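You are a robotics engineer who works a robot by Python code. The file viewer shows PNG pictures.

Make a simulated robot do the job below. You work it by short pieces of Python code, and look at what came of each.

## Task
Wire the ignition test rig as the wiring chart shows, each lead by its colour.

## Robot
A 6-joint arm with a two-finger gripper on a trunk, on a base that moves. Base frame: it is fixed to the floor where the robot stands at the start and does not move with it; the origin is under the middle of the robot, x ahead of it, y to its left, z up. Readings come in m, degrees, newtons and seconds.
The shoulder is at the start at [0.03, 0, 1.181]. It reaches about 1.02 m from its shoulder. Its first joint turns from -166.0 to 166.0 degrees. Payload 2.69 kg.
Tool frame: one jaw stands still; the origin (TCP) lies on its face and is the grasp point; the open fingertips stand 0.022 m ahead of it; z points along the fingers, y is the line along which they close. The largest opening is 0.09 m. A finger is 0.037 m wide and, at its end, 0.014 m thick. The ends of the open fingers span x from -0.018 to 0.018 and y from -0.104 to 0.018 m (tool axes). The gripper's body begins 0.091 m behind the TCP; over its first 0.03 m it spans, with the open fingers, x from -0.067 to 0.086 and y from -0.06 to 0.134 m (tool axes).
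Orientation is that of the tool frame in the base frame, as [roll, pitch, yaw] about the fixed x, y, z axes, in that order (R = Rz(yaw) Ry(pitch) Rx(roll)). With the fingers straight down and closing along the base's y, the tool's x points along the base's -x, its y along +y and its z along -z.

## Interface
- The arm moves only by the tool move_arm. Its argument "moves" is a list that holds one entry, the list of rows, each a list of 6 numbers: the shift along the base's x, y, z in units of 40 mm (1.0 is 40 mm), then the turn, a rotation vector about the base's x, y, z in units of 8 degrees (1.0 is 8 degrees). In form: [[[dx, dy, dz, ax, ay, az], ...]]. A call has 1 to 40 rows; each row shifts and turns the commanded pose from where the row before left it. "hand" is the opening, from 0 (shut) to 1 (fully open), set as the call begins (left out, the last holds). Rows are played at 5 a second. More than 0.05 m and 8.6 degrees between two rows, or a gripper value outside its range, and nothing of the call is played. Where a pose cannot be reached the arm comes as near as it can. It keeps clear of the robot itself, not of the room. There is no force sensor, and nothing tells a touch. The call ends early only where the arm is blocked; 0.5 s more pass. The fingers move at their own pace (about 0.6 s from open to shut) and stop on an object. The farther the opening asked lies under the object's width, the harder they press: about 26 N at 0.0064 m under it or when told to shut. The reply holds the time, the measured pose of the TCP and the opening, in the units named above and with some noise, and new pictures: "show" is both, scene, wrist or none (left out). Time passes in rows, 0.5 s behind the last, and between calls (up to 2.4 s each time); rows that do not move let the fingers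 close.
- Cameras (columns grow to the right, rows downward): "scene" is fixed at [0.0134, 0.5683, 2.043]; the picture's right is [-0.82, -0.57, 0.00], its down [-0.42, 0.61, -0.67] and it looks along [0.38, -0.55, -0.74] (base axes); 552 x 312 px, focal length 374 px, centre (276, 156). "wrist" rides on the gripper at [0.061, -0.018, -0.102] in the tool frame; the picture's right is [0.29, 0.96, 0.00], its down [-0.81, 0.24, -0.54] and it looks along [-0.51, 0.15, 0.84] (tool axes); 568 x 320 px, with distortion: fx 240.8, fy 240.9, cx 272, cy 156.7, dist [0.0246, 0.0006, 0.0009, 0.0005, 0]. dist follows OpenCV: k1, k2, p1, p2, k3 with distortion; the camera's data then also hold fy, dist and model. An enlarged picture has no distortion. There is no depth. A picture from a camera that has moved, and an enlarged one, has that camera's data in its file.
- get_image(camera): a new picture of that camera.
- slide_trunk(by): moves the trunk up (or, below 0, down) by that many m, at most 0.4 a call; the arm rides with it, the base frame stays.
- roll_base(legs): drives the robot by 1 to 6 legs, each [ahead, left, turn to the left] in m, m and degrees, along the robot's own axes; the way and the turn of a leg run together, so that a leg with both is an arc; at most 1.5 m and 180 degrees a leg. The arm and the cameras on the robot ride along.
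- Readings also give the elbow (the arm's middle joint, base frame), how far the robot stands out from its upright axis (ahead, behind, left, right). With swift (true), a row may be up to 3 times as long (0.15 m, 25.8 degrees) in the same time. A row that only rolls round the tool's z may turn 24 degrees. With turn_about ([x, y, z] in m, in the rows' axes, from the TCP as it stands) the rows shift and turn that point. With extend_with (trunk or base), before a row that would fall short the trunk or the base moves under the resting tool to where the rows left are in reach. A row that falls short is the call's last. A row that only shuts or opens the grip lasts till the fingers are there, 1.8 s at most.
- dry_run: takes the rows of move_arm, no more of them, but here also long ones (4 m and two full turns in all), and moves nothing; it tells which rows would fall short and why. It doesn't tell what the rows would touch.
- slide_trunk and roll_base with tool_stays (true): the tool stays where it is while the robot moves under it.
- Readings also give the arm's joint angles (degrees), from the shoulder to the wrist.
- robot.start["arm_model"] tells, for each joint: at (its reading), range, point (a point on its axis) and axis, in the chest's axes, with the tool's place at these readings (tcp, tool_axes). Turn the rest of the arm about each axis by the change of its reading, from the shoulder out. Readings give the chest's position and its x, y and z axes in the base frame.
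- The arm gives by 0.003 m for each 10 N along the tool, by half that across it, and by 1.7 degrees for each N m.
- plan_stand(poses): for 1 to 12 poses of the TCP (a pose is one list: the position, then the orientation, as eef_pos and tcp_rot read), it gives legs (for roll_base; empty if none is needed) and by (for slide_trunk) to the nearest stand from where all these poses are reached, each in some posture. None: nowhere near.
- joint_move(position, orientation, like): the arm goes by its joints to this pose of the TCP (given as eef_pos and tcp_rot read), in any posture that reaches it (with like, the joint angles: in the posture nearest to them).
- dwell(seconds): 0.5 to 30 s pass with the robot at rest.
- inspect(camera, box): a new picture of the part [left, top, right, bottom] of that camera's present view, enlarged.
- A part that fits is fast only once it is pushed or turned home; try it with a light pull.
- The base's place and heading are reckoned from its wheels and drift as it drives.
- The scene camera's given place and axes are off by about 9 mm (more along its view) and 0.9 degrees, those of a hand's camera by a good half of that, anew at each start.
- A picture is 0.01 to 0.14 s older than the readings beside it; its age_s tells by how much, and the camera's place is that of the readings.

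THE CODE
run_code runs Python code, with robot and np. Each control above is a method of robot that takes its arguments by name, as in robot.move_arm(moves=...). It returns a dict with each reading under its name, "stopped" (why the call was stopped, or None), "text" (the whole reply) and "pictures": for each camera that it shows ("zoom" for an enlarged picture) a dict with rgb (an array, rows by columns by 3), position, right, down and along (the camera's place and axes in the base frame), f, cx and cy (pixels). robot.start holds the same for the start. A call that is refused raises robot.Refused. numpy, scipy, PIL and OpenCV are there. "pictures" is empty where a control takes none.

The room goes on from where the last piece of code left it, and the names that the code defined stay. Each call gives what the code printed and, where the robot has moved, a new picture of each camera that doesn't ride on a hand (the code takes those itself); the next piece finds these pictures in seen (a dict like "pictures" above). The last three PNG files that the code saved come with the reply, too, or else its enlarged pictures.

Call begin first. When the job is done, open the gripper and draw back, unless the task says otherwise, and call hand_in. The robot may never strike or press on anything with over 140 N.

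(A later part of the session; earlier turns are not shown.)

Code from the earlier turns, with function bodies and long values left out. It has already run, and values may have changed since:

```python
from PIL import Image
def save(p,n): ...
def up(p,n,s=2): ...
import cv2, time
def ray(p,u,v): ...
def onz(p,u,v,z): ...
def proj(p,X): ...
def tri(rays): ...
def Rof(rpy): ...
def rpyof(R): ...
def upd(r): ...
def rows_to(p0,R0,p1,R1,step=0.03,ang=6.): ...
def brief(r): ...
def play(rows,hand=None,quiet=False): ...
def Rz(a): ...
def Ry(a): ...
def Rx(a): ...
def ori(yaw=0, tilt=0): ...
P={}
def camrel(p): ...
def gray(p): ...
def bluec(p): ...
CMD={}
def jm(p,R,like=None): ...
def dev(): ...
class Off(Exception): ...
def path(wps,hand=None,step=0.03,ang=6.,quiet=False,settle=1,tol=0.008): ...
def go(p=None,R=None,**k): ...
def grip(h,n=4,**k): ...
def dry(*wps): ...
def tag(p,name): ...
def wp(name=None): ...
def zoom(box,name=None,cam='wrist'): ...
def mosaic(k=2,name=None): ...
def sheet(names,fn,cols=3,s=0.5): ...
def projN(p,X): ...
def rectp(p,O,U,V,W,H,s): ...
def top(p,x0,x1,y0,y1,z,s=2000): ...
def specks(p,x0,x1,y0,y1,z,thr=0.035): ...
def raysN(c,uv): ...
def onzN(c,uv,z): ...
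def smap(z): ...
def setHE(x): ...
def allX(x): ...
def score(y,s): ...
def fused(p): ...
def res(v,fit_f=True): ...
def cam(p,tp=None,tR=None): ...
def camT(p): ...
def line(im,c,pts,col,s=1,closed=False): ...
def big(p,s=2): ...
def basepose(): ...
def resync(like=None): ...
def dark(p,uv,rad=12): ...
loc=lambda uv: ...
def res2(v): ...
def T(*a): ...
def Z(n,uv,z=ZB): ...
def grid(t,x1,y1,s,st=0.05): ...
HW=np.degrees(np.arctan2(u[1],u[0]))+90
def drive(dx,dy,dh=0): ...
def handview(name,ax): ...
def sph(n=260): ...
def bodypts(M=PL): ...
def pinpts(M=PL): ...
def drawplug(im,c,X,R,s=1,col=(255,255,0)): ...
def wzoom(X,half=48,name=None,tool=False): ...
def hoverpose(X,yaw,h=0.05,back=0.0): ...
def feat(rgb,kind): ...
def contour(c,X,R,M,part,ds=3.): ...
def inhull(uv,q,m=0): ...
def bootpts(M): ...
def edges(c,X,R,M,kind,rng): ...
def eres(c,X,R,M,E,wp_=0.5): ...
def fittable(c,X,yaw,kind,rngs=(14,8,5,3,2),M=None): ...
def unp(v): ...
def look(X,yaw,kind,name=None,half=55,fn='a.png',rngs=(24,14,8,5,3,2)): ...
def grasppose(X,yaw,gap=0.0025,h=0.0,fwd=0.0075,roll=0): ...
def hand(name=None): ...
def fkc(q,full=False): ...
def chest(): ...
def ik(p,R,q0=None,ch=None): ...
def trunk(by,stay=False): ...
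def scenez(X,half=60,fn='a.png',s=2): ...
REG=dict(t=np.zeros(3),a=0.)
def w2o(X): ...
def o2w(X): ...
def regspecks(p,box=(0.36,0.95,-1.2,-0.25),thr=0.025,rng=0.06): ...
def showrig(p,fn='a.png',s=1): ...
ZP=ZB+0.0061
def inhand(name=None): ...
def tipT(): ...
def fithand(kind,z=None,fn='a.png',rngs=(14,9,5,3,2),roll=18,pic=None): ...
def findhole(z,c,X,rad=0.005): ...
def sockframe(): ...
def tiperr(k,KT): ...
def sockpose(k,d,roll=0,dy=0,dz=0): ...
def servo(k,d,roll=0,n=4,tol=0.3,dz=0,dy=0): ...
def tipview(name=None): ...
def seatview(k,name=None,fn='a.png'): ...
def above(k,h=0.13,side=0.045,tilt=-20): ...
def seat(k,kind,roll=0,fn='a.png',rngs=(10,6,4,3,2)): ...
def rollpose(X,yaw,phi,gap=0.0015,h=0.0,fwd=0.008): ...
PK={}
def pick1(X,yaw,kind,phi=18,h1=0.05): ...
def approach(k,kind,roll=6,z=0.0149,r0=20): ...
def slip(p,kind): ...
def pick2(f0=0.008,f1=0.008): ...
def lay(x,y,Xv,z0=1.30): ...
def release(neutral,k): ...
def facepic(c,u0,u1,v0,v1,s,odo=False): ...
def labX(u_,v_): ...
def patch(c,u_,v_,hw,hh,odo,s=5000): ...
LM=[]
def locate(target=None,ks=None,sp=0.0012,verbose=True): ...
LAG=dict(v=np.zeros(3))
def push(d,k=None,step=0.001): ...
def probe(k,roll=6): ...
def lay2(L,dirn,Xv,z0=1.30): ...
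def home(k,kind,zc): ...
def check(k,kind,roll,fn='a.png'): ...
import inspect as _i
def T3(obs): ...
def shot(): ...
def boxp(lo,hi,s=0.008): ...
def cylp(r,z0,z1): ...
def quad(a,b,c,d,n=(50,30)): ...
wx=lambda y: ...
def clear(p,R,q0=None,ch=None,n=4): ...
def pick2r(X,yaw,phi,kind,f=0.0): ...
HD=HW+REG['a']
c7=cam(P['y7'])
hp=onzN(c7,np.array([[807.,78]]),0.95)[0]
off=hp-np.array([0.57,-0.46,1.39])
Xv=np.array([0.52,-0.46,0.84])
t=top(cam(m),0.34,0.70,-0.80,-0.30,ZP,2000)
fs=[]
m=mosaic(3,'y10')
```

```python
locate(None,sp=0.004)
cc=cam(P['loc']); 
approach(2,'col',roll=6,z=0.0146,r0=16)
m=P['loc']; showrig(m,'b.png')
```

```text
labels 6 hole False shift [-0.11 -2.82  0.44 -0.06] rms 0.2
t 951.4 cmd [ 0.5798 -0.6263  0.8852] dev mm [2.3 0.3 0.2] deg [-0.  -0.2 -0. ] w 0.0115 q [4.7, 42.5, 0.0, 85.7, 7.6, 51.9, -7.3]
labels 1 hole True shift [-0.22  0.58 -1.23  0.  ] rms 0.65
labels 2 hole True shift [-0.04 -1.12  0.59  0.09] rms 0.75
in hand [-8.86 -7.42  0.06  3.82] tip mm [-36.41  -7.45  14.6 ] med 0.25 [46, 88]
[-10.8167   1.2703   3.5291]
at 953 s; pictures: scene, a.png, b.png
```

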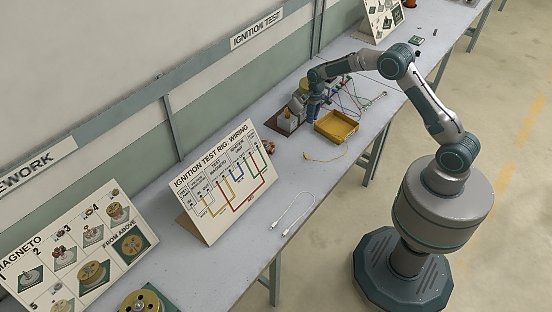

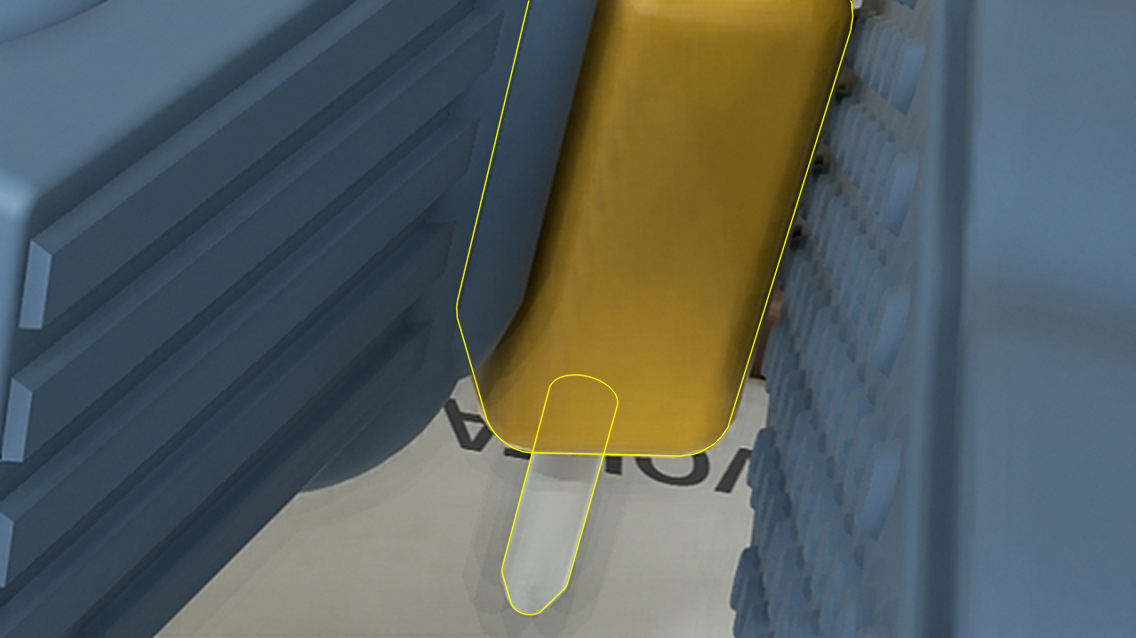

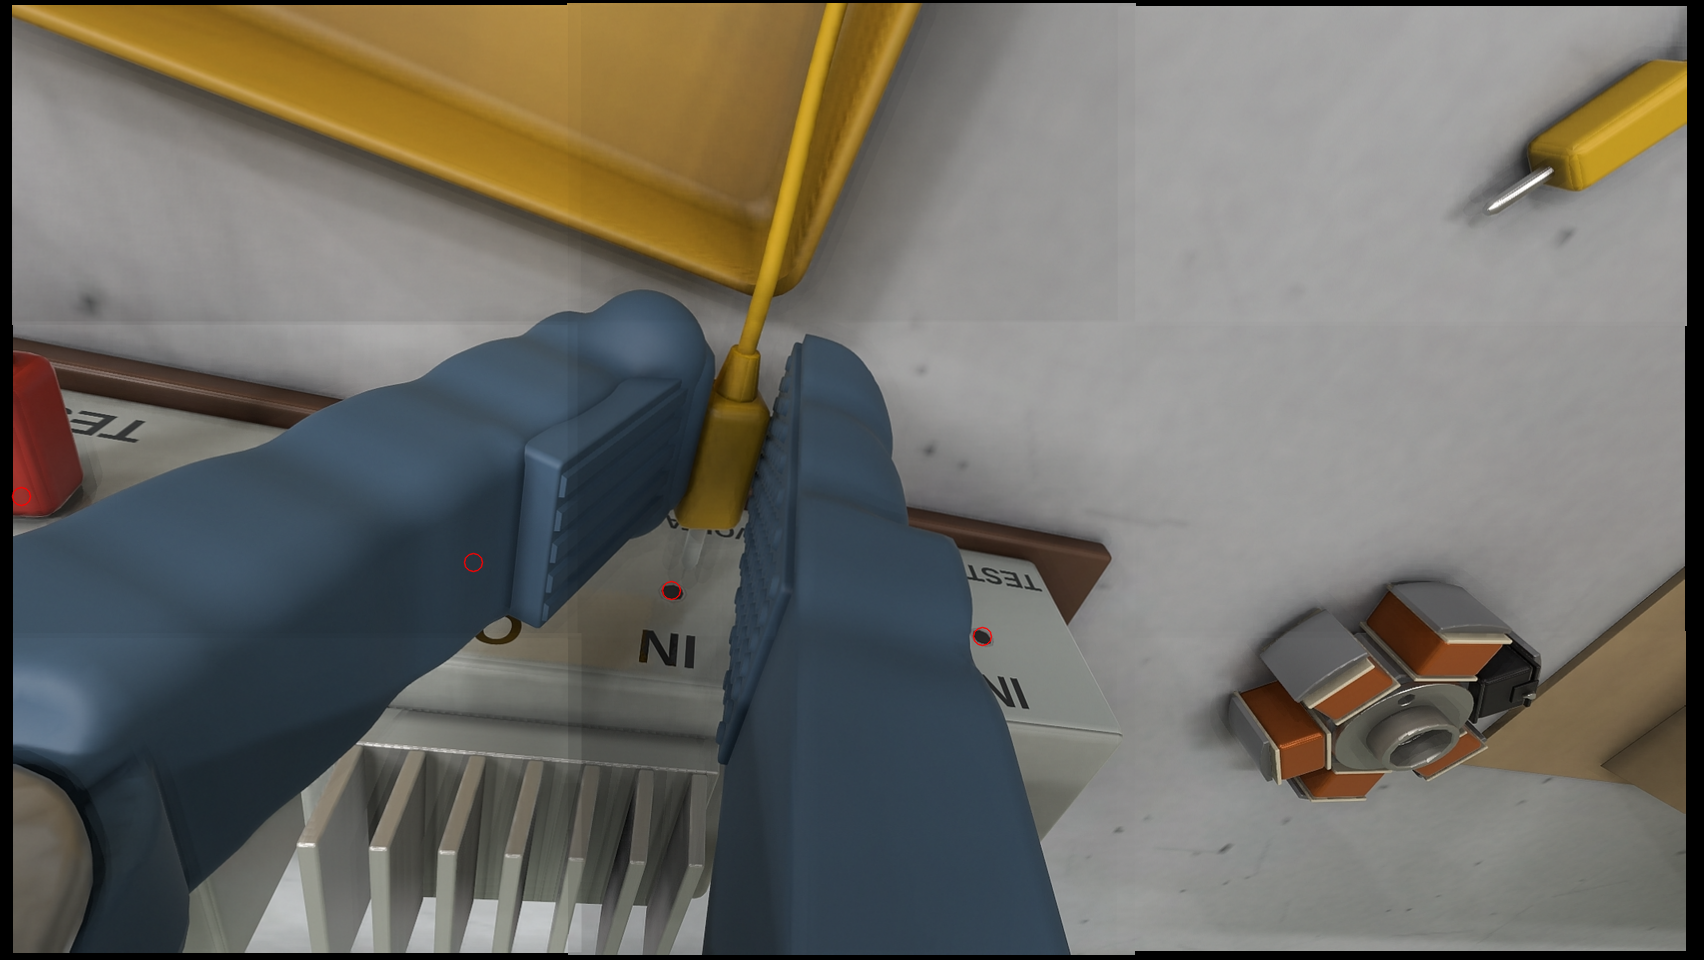

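```python
print([(round(u,3),round(v,3)) for u,v,_ in LM])
src=_i.getsource(locate)
src=src.replace("    if verbose or nl<4:","""    for kk in EXTRA:
        X=w2o(KW[kk-1]); z=wzoom(X,47,'hole2'); q=findhole(z,cam(z,CMD['p'],tR),X,0.003)
        if q is not None: obs.append((KW[kk-1],z,q,0.4)); nl+=1; o=opt.least_squares(f,o.x,loss='soft_l1',f_scale=2); f(o.x)
    if verbose or nl<3:""")
EXTRA=[1]; exec(src); LOCSRC=src
for i in range(2):
    KT=locate(2,sp=0.002); print(tiperr(2,KT))
```

```text
[(0, 0.016), (0.075, 0.016), (0.115, 0.016), (-0.015, -0.025), (0, -0.025), (0.015, -0.025), (0.067, -0.025), (0.085, -0.025), (0.105, -0.025), (0.123, -0.025), (0.182, 0.016), (0.198, 0.016), (0.222, 0.016), (0.238, 0.016), (0.262, 0.016), (0.278, 0.016), (0.197, -0.025), (0.215, -0.025), (0.23, -0.025), (0.245, -0.025), (0.263, -0.025), (0.332, 0.016), (0.348, 0.016), (0.38, 0.016), (0.412, 0.016), (0.428, 0.016), (0.352, -0.025), (0.37, -0.025), (0.388, -0.025), (0.407, -0.025), (0.493, 0.016), (0.478, -0.025), (0.493, -0.025), (0.507, -0.025)]
labels 3 hole True shift [ 0.33  0.03 -0.33  0.  ] rms 0.89
[-11.138    1.235    3.8572]
labels 3 hole True shift [ 0.01  0.   -0.    0.  ] rms 0.87
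[-11.1424   1.2347   3.861 ]
at 953 s; pictures: 2527_zoom.png, 2528_zoom.png, 2529_zoom.png
```

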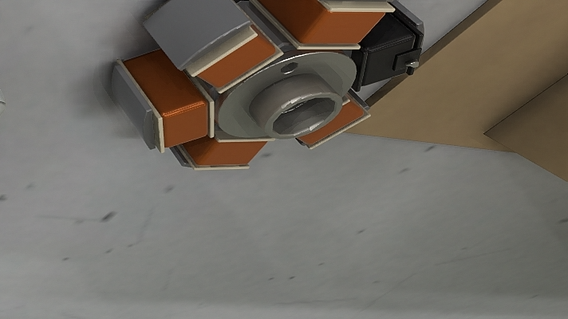

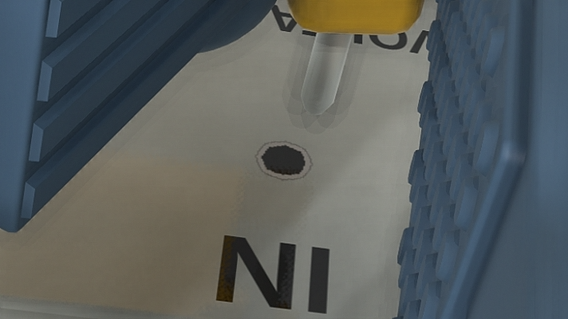

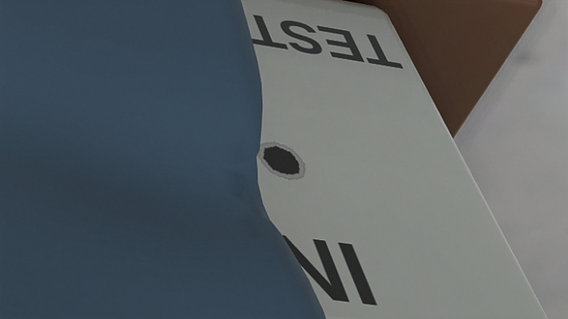

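```python
probe(2,roll=6)
```

```text
servo -0.005 err [-3.84 -0.59 -0.18]
 servo -0.005 err [-5.39  0.57  0.5 ]
 servo -0.002 err [-1.97 -0.7  -0.02]
 servo -0.002 err [-2.24  0.27 -0.31]
 push 0.002 tip [-0.89  0.6   1.32] lag [ 0.5  -0.36 -1.62] rot [-0.  -0.2  0.1] w 0.0115
 push 0.0015 tip [1.35 0.27 0.88] lag [-0.07 -0.11 -1.31] rot [-0.1  0.1  0. ] w 0.0115
 push 0.0015 tip [ 2.49 -0.04  0.72] lag [ 0.34  0.09 -1.15] rot [-0.2  0.1 -0.2] w 0.0115
at 960 s; pictures: scene, a.png
```

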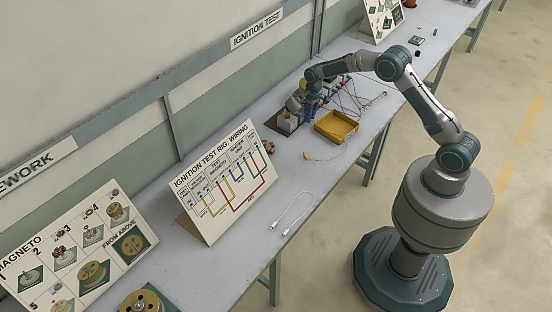

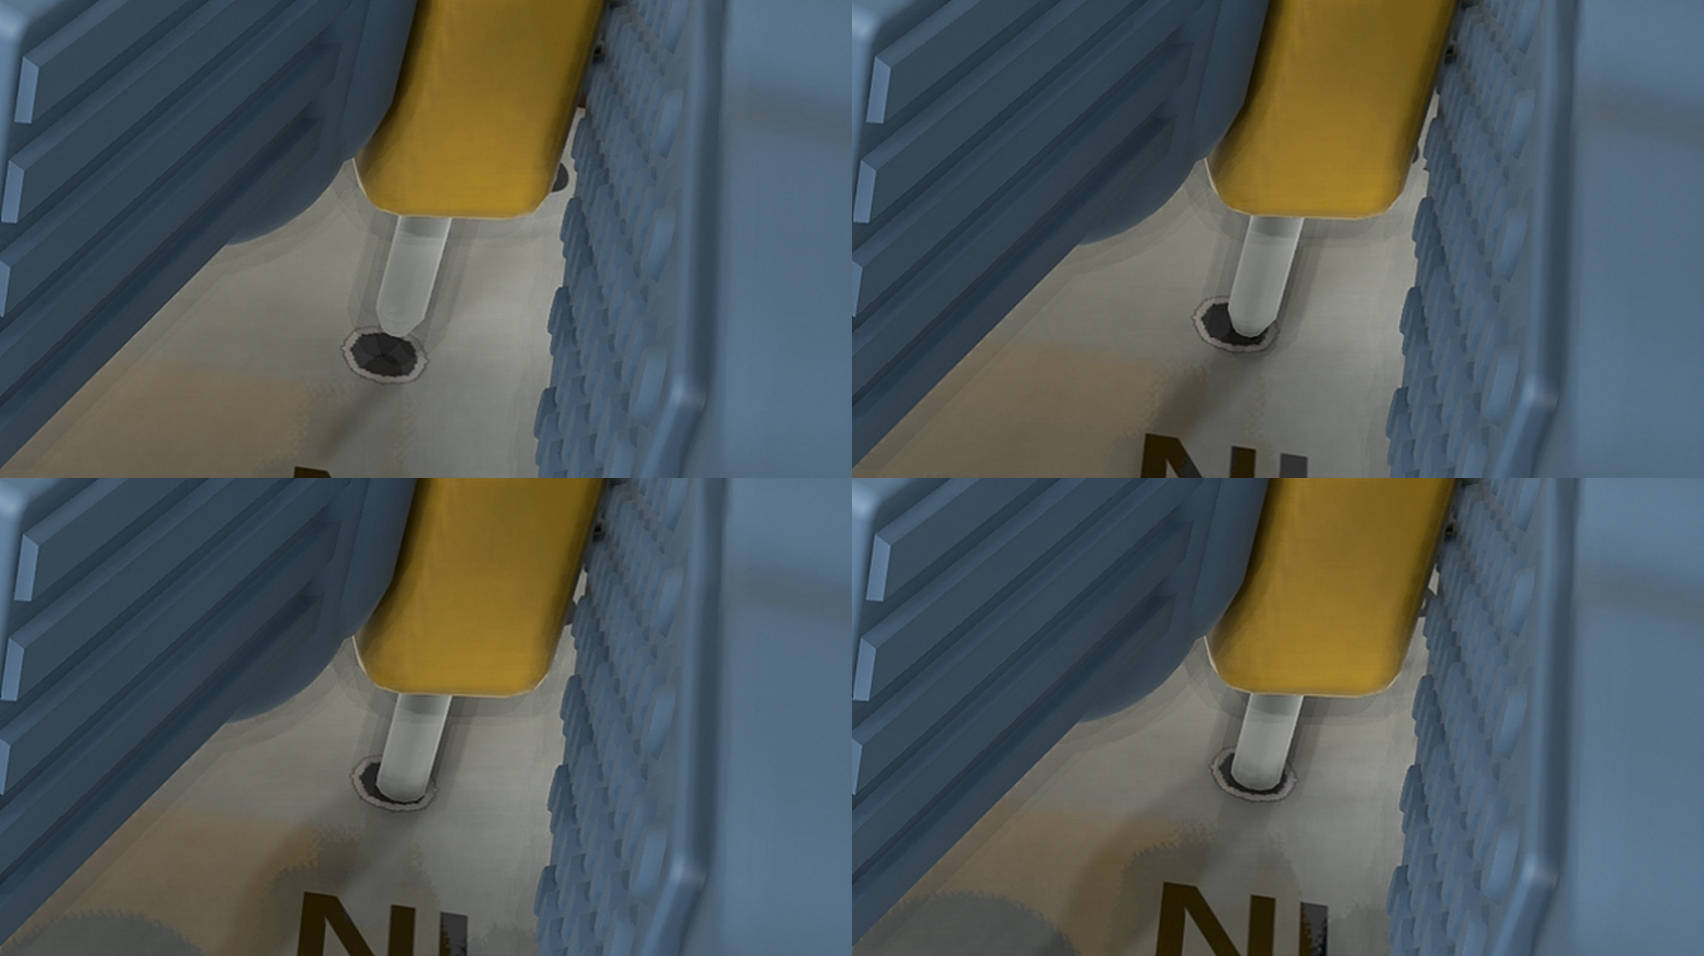

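```python
go(CMD['p']+[0,0,-0.0004],step=0.001,settle=1,quiet=True); LAG['v'][2]-=0.4
push(0.0015,2)
home(2,'col',0.0149)
```

```text
push 0.0015 tip [ 3.34 -0.17  0.8 ] lag [ 1.08  0.29 -1.62] rot [-0.2  0.1 -0.1] w 0.0115
 push 0.002 tip [ 5.82 -0.05  0.4 ] lag [ 0.7   0.19 -1.54] rot [-0.2  0.1 -0.2] w 0.0115
   depth 5.79 slip 0.02 lag 0.70
 push 0.002 tip [ 7.24 -0.17  0.55] lag [ 1.34  0.3  -1.73] rot [-0.2  0.2 -0.2] w 0.0115
   depth 7.21 slip 0.03 lag 1.34
 push 0.002 tip [ 8.43 -0.08  0.38] lag [ 1.98  0.22 -1.61] rot [-0.1  0.3 -0.2] w 0.0115
   depth 8.40 slip 0.03 lag 1.98
 push 0.002 tip [ 9.26 -0.07  0.37] lag [ 3.09  0.18 -1.65] rot [-0.1  0.4 -0.2] w 0.0115
   depth 9.25 slip 0.01 lag 3.09
 push 0.002 tip [12.14 -0.06  0.3 ] lag [ 2.14  0.18 -1.56] rot [-0.1  0.4 -0.2] w 0.0115
   depth 12.20 slip -0.06 lag 2.14
 push 0.0012 tip [13.52 -0.05  0.32] lag [ 2.18  0.21 -1.5 ] rot [-0.1  0.2 -0.1] w 0.0115
   depth 13.60 slip -0.08 lag 2.18
 push 0.0012 tip [14.   -0.02  0.25] lag [ 2.8   0.19 -1.5 ] rot [-0.1  0.3 -0.1] w 0.0115
   depth 14.00 slip -0.00 lag 2.80
 push 0.0012 tip [13.93 -0.05  0.31] lag [ 4.14  0.15 -1.55] rot [-0.2  0.3 -0.2] w 0.0115
   depth 13.92 slip 0.00 lag 4.14
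 push 0.0012 tip [13.97 -0.04  0.25] lag [ 5.1   0.16 -1.66] rot [-0.1  0.7 -0.2] w 0.0115
   depth 13.94 slip 0.03 lag 5.10
 push -0.0051 tip [13.93 -0.04  0.24] lag [ 0.21  0.23 -1.41] rot [ 0.   0.2 -0.1] w 0.0115
 push -0.0022 tip [13.74 -0.08  0.52] lag [-1.53  0.27 -1.55] rot [-0.2 -0.1  0. ] w 0.0115
slip after pull -0.03
at 971 s; pictures: scene, a.png
```

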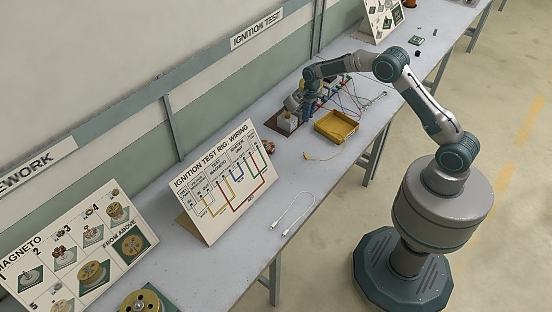

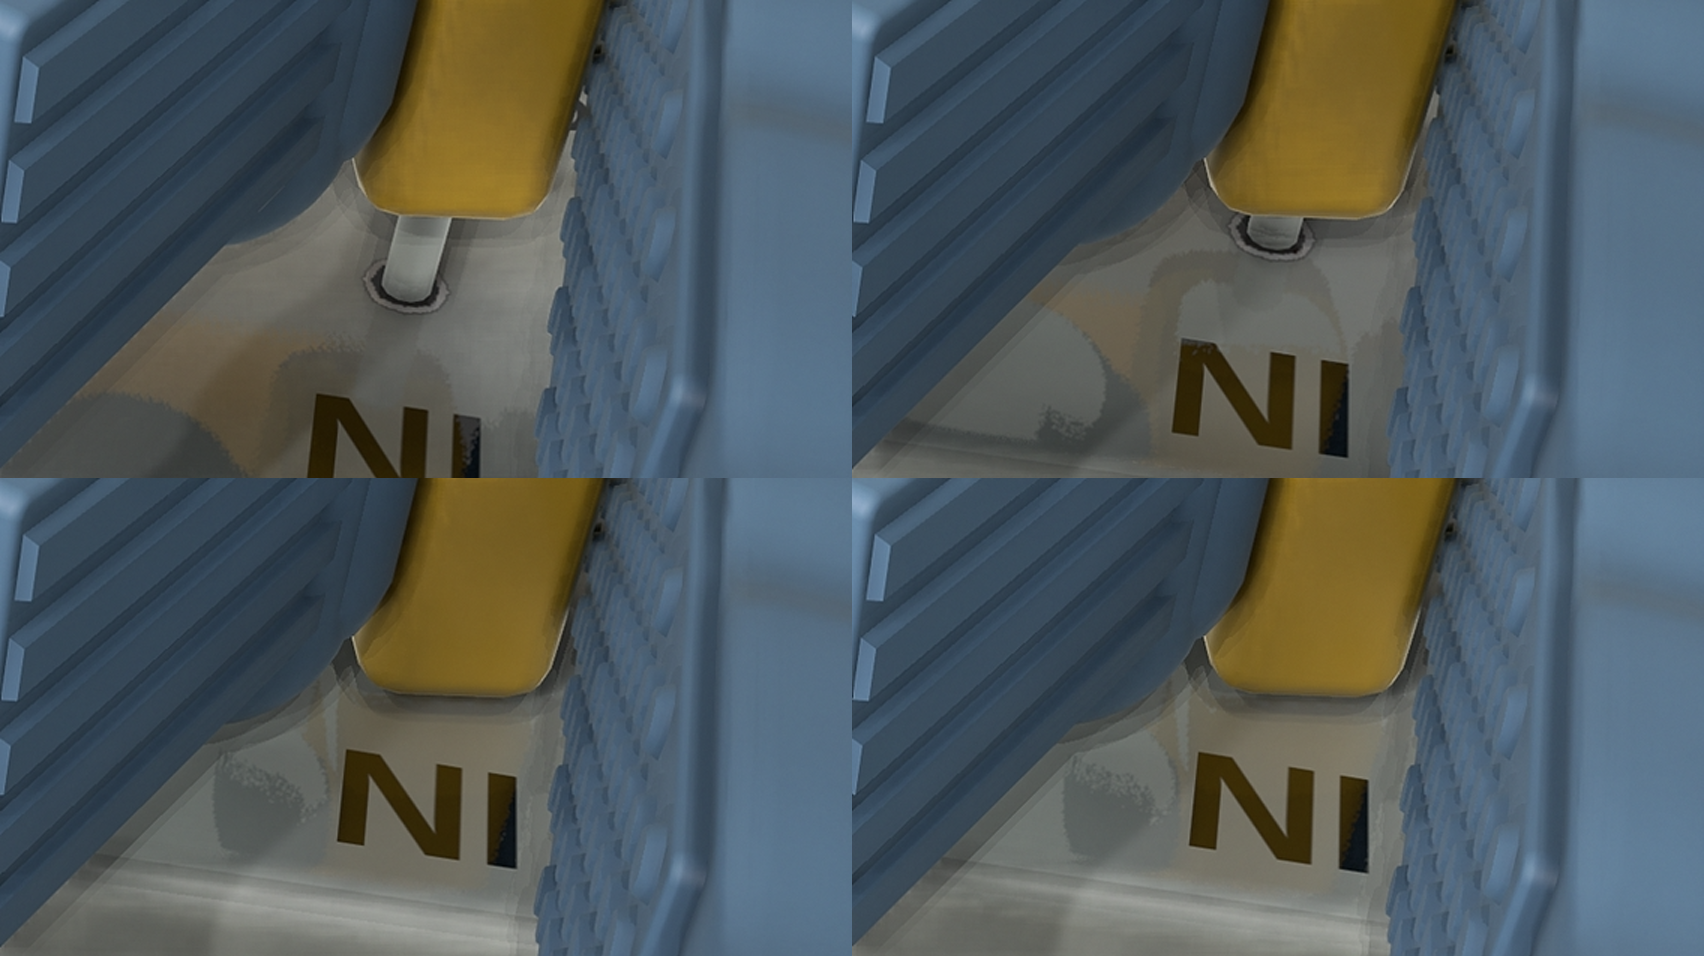

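```python
release(0.0015,2); EXTRA=[]; o=check(2,'col',-12,'a.png'); m=mosaic(3,'after2'); showrig(m,'b.png')
```

```text
t 978.3 cmd [ 0.6025 -0.6259  0.9288] dev mm [ 1.7  1.7 -0. ] deg [-0.1  0.   0. ] w 0.0172 q [4.4, 42.4, 0.0, 78.2, 6.8, 59.6, -6.0]
labels 4 hole False shift [0.8  0.31 0.37 0.02] rms 0.21
socket 2 gap mm -0.11 roll -16.8 side -0.19 med 0.27
at 980 s; pictures: scene, a.png, b.png
```

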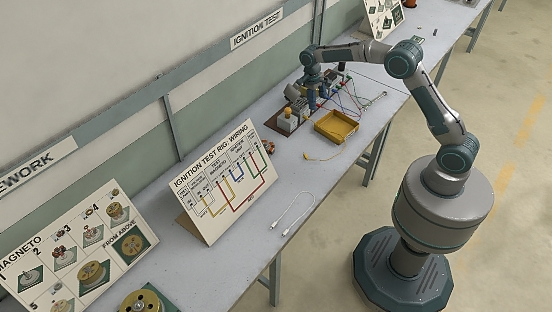

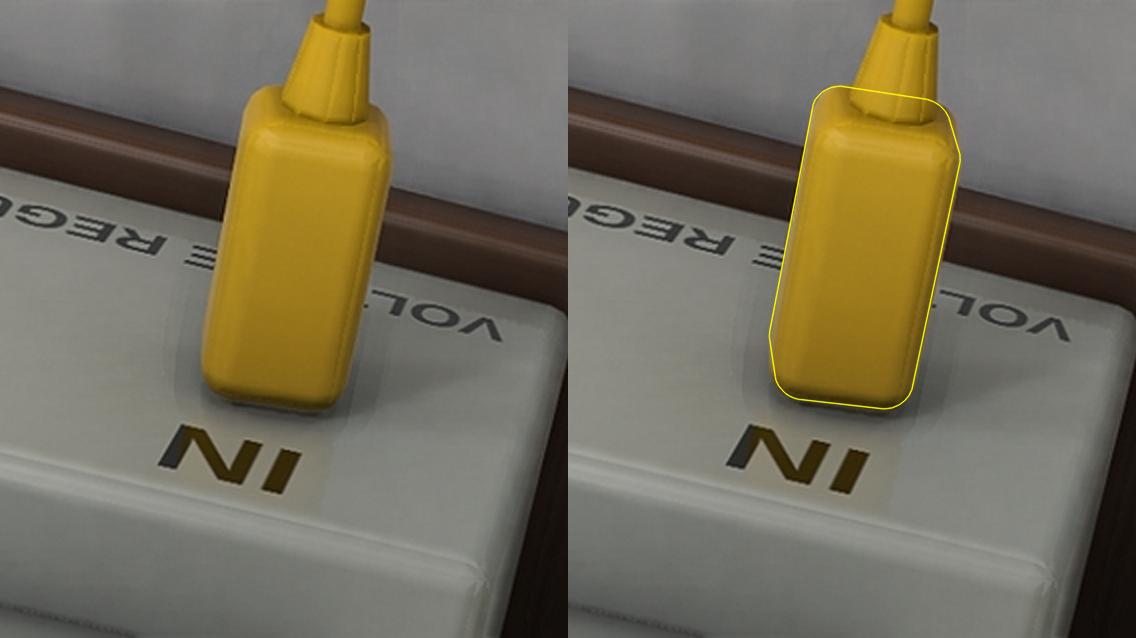

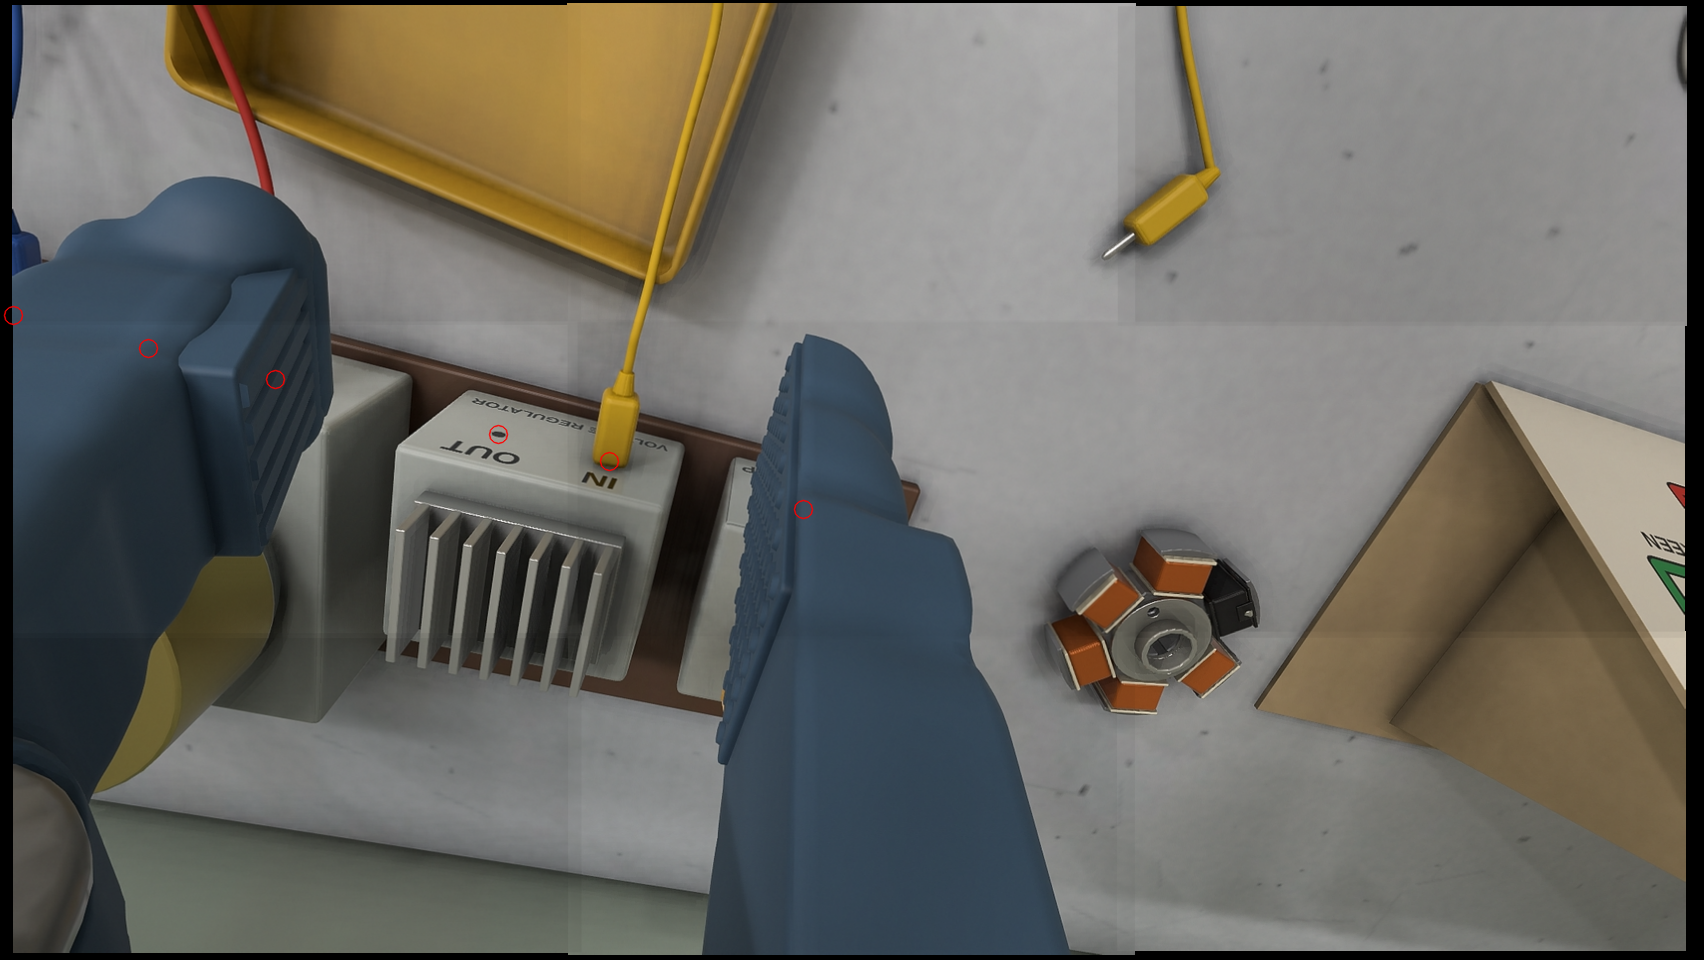

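```python
c=cam(m); pts=onzN(c,np.array([[1166.,209],[1104,257]]),ZP); d=pts[1]-pts[0]; yw=np.degrees(np.arctan2(d[1],d[0])); print(pts,yw)
print(clear(*rollpose(pts[0],yw,17,0,0.05)),clear(*rollpose(pts[0],yw,17,0,0.0)))
go([0.52,-0.48,0.97],ori(-20,0),hand=0.5,settle=0,quiet=True)
pick1(pts[0],yw,'col',phi=17)
```

```text
[[ 0.5093 -0.4502  0.8061]
 [ 0.5318 -0.4661  0.8061]] -35.35902941233564
(array([-11. ,  33.3,   0. , 108.8,  25.8,  27.7,  24.6]), 0.0, [(100, 'side', 'board'), (155, 'sidearm', 'board'), (167, 'side', 'strut1'), (169, 'fing', 'board')]) (array([-11. ,  38.6,   0. , 109.2,  31.7,  22.6,  18.1]), 0.0, [(85, 'side', 'board'), (141, 'sidearm', 'board'), (157, 'fing', 'board'), (158, 'side', 'strut1')])
t 983.0 cmd [ 0.5048 -0.4426  0.871 ] dev mm [0.6 2.8 1.6] deg [ 0.1 -0.1  0.2] w 0.0444 q [-11.4, 33.1, 0.0, 108.5, 25.4, 28.0, 25.4]
plug [ 0.509  -0.4521  0.8061] -34.9 med 0.31 114 in tool mm [ -9.3 -25.8  60.9]
t 984.5 cmd [ 0.5039 -0.4461  0.841 ] dev mm [1.4 1.4 1.1] deg [0.1 0.2 0.1] w 0.0324 q [-10.8, 36.3, 0.0, 108.9, 28.9, 25.2, 20.6]
plug [ 0.5087 -0.4509  0.8061] -35.0 med 0.26 182 in tool mm [ -6.6 -12.3  33.2]
at 985 s; pictures: scene, a.png, b.png
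```

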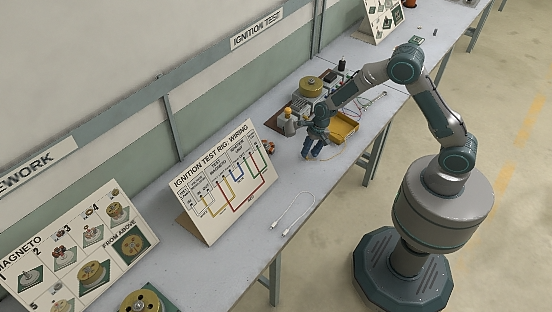

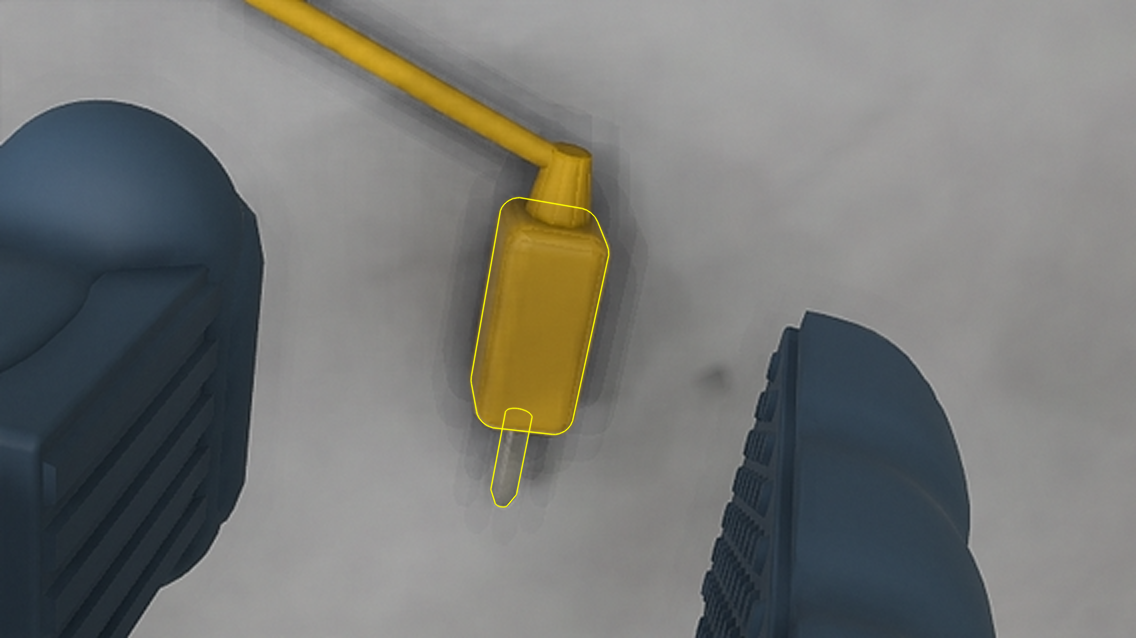

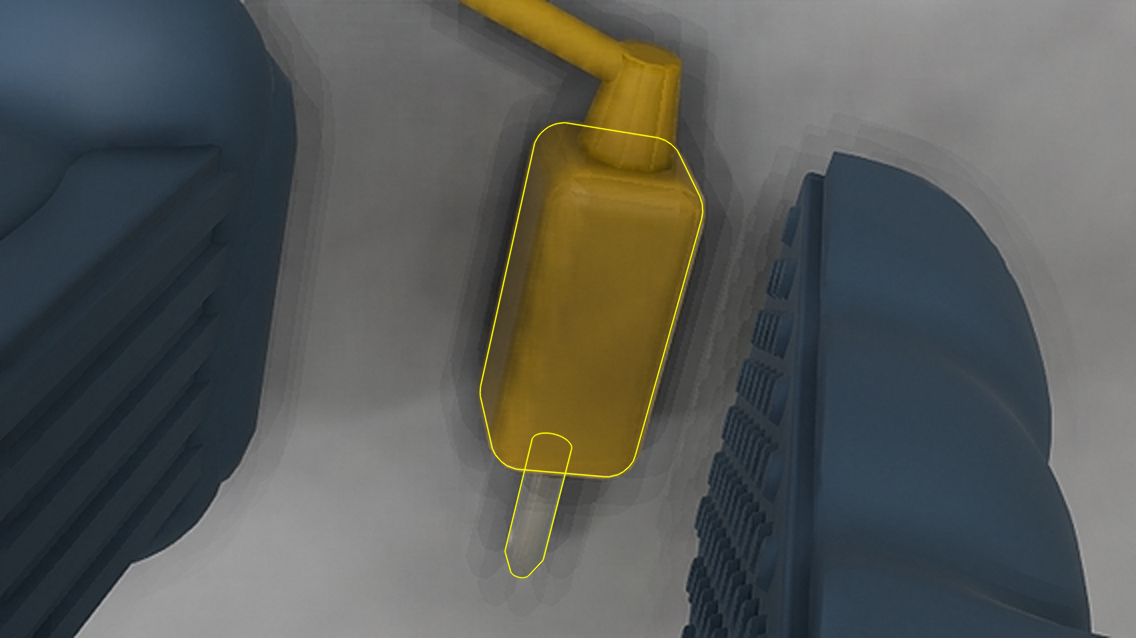

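```python
X,yaw,phi=PK['X'],PK['yaw'],PK['phi']; f0=0.003
go(*rollpose(X,yaw,phi,0.0015,0.018,f0),hand=0.225,settle=2,step=0.005,quiet=True)
go(*rollpose(X,yaw,phi,0.001,0.005,f0),settle=2,step=0.004)
X2,y2=look(X,yaw,'col',half=75,fn=None,rngs=(12,8,5,3,2)); hand('g0')
if np.linalg.norm(X2-X)<0.004: X=X2
go(*rollpose(X,yaw,phi,0.0003,0.0008,f0),settle=2,step=0.002); hand('g1')
go(*rollpose(X,yaw,phi,0.0,0.0008,0.0085),settle=2,step=0.001); hand('g2')
X3,y3=look(X,yaw,'col',half=75,fn=None,rngs=(12,8,5,3,2)); 
zoom([150,60,330,170],'g3')
sheet(['g0','g1','g2'],'a.png',2,1.5)
```

```text
t 986.9 cmd [ 0.5082 -0.4461  0.826 ] dev mm [0.1 0.9 0.1] deg [0.1 0.2 0.2] w 0.0202 q [-10.7, 38.2, 0.0, 108.2, 30.0, 24.2, 19.2]
plug [ 0.5086 -0.4509  0.8061] -34.9 med 0.25 195 in tool mm [ -2.9 -10.2  18.2]
t 988.0 cmd [ 0.5078 -0.4465  0.8218] dev mm [2.5 1.4 2.1] deg [0.  0.2 0.2] w 0.0202 q [-10.7, 38.7, 0.0, 108.1, 30.2, 23.9, 19.0]
t 989.7 cmd [ 0.5031 -0.4436  0.8218] dev mm [3.  1.1 1.8] deg [-0.3  0.2  0.4] w 0.0202 q [-11.2, 38.3, 0.0, 108.9, 30.2, 23.3, 19.2]
plug [ 0.5082 -0.4506  0.8061] -34.6 med 0.25 196 in tool mm [-7.3 -8.7 15.1]
at 990 s; pictures: scene, a.png
```

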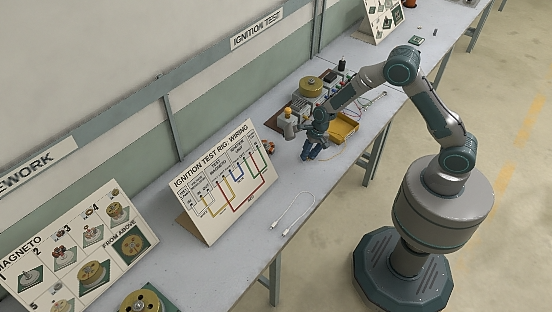

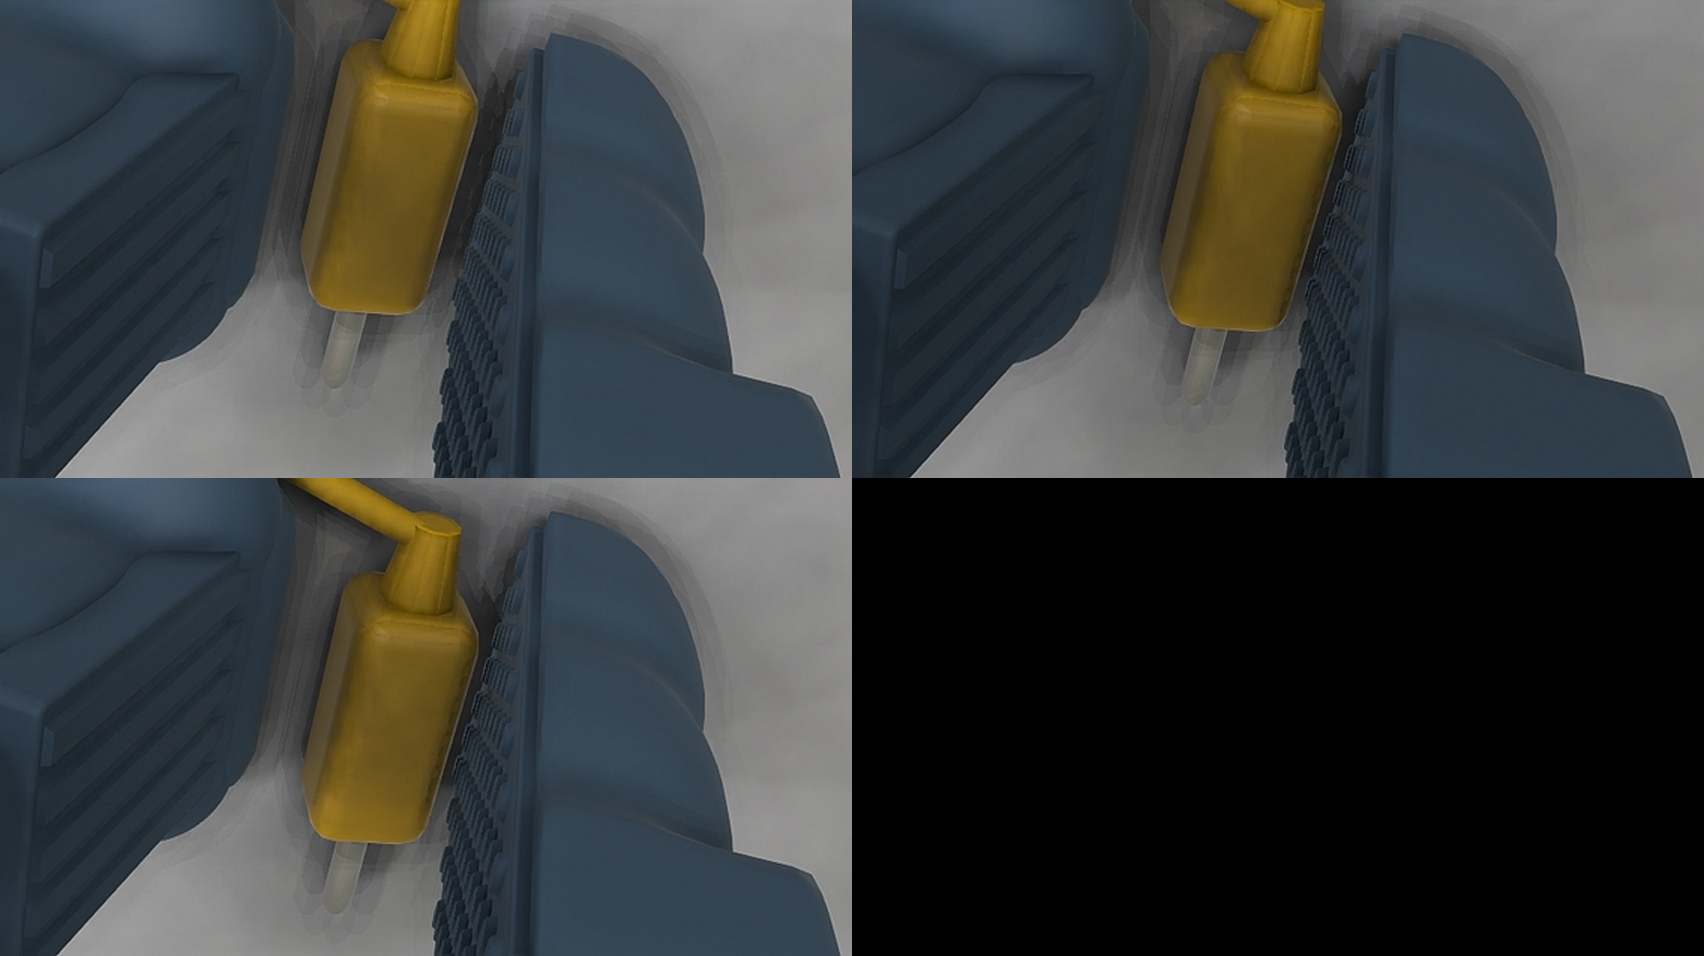

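```python
go(*rollpose(X,yaw,phi,-0.0004,0.0003,0.0088),settle=2,step=0.001,quiet=True); hand('g0')
grip(0.11,4,quiet=True); hand('g1'); grip(0.05,3); hand('g2')
go(CMD['p']+[0,0,0.015],step=0.005,settle=2); hand('g3')
sheet(['g0','g1','g2','g3'],'a.png',2,1.5)
```

```text
t 992.9 cmd [ 0.5027 -0.4437  0.8213] dev mm [1.2 1.4 1.2] deg [-0.2 -0.1 -0. ] w 0.0112 q [-11.3, 38.2, 0.0, 109.4, 31.0, 22.6, 18.9]
t 994.0 cmd [ 0.5027 -0.4437  0.8363] dev mm [1.5 1.5 0.3] deg [-0.3 -0.2 -0. ] w 0.0112 q [-11.3, 36.6, 0.0, 109.4, 28.9, 24.0, 21.0]
at 994 s; pictures: scene, a.png
```

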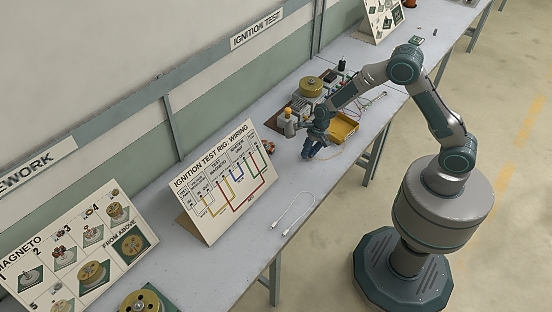

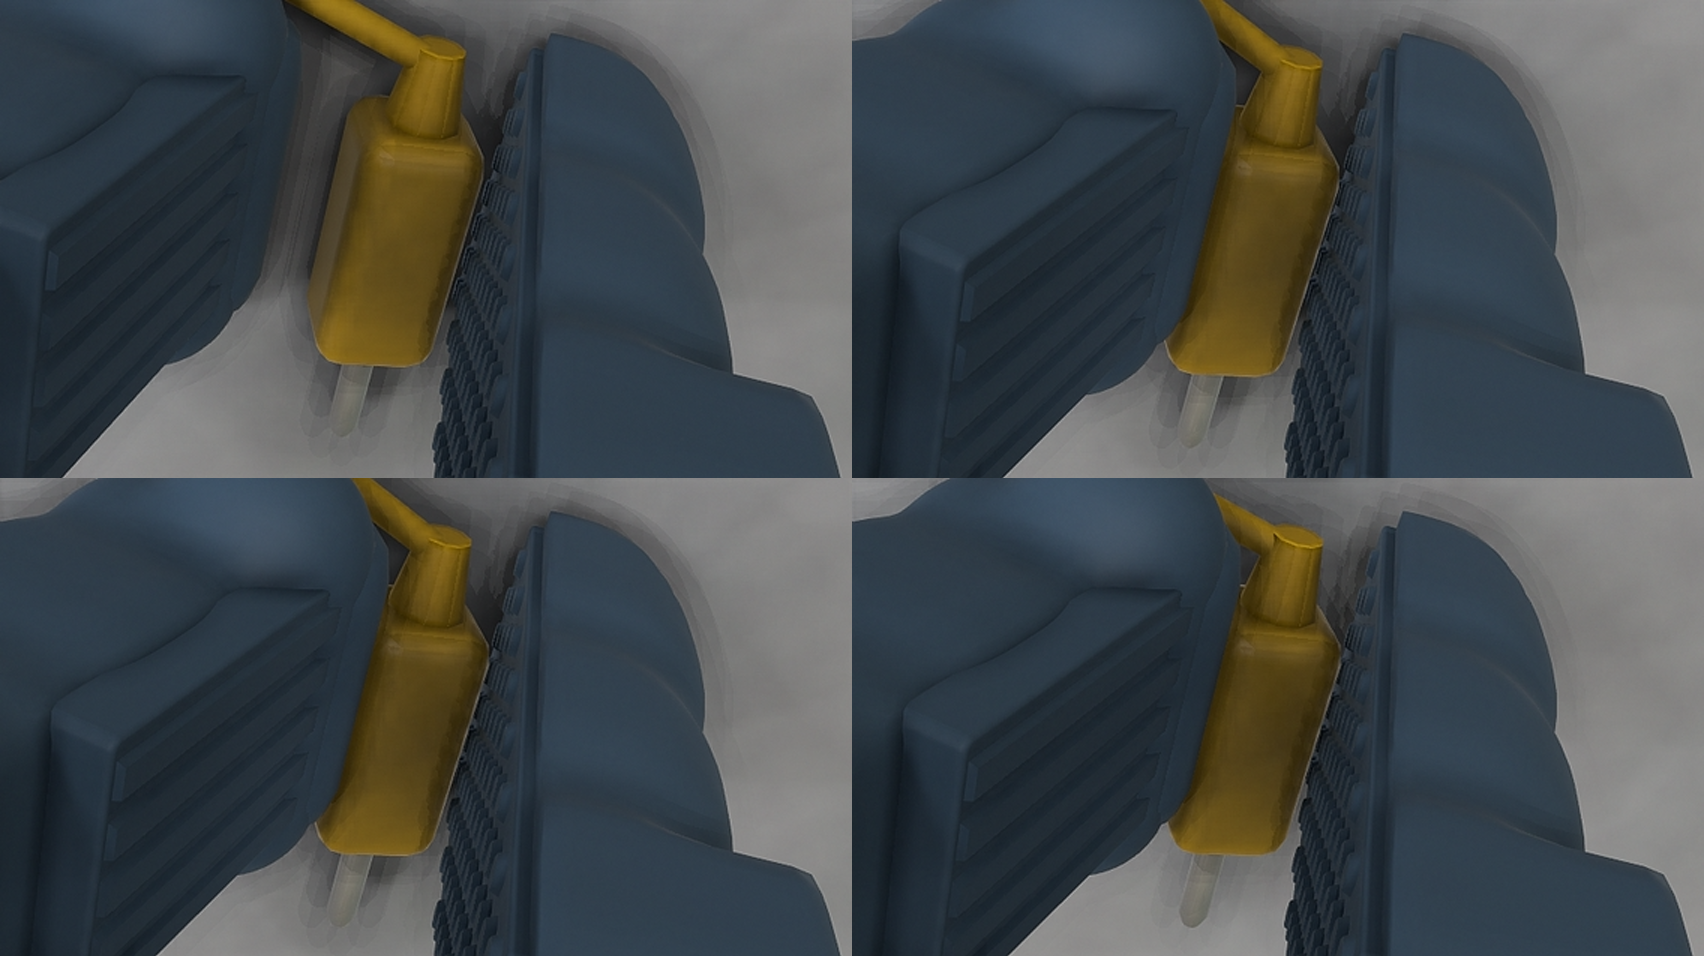

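```python
fs=[]; Xv=np.array([0.52,-0.66,0.92])
go([0.48,-0.48,0.98],ori(-15,0),step=0.01,ang=3,settle=0,quiet=True)
go([0.43,-0.58,1.13],ori(HD,0),step=0.008,ang=3,settle=2,quiet=True); fs.append(scenez(Xv,70,None)['rgb'])
go([0.40,-0.75,1.10],step=0.008,settle=1,quiet=True)
go([0.42,-0.79,1.01],step=0.008,settle=1,quiet=True)
go([0.53,-0.79,0.95],step=0.007,settle=3); fs.append(scenez(Xv,60,None)['rgb'])
Image.fromarray(cv2.resize(np.vstack(fs),None,fx=1.7,fy=1.7,interpolation=cv2.INTER_CUBIC)).save('a.png')
locate(None,sp=0.003); showrig(P['loc'],'b.png')
```

```text
t 1015.2 cmd [ 0.53 -0.79  0.95] dev mm [-0.8  2.2  0.2] deg [ 0.  -0.  -0.1] w 0.0112 q [18.3, 34.9, 0.0, 88.4, 0.0, 56.4, -16.2]
labels 9 hole False shift [ 0.45 -0.49 -0.84 -0.02] rms 0.29
at 1015 s; pictures: scene, a.png, b.png
```

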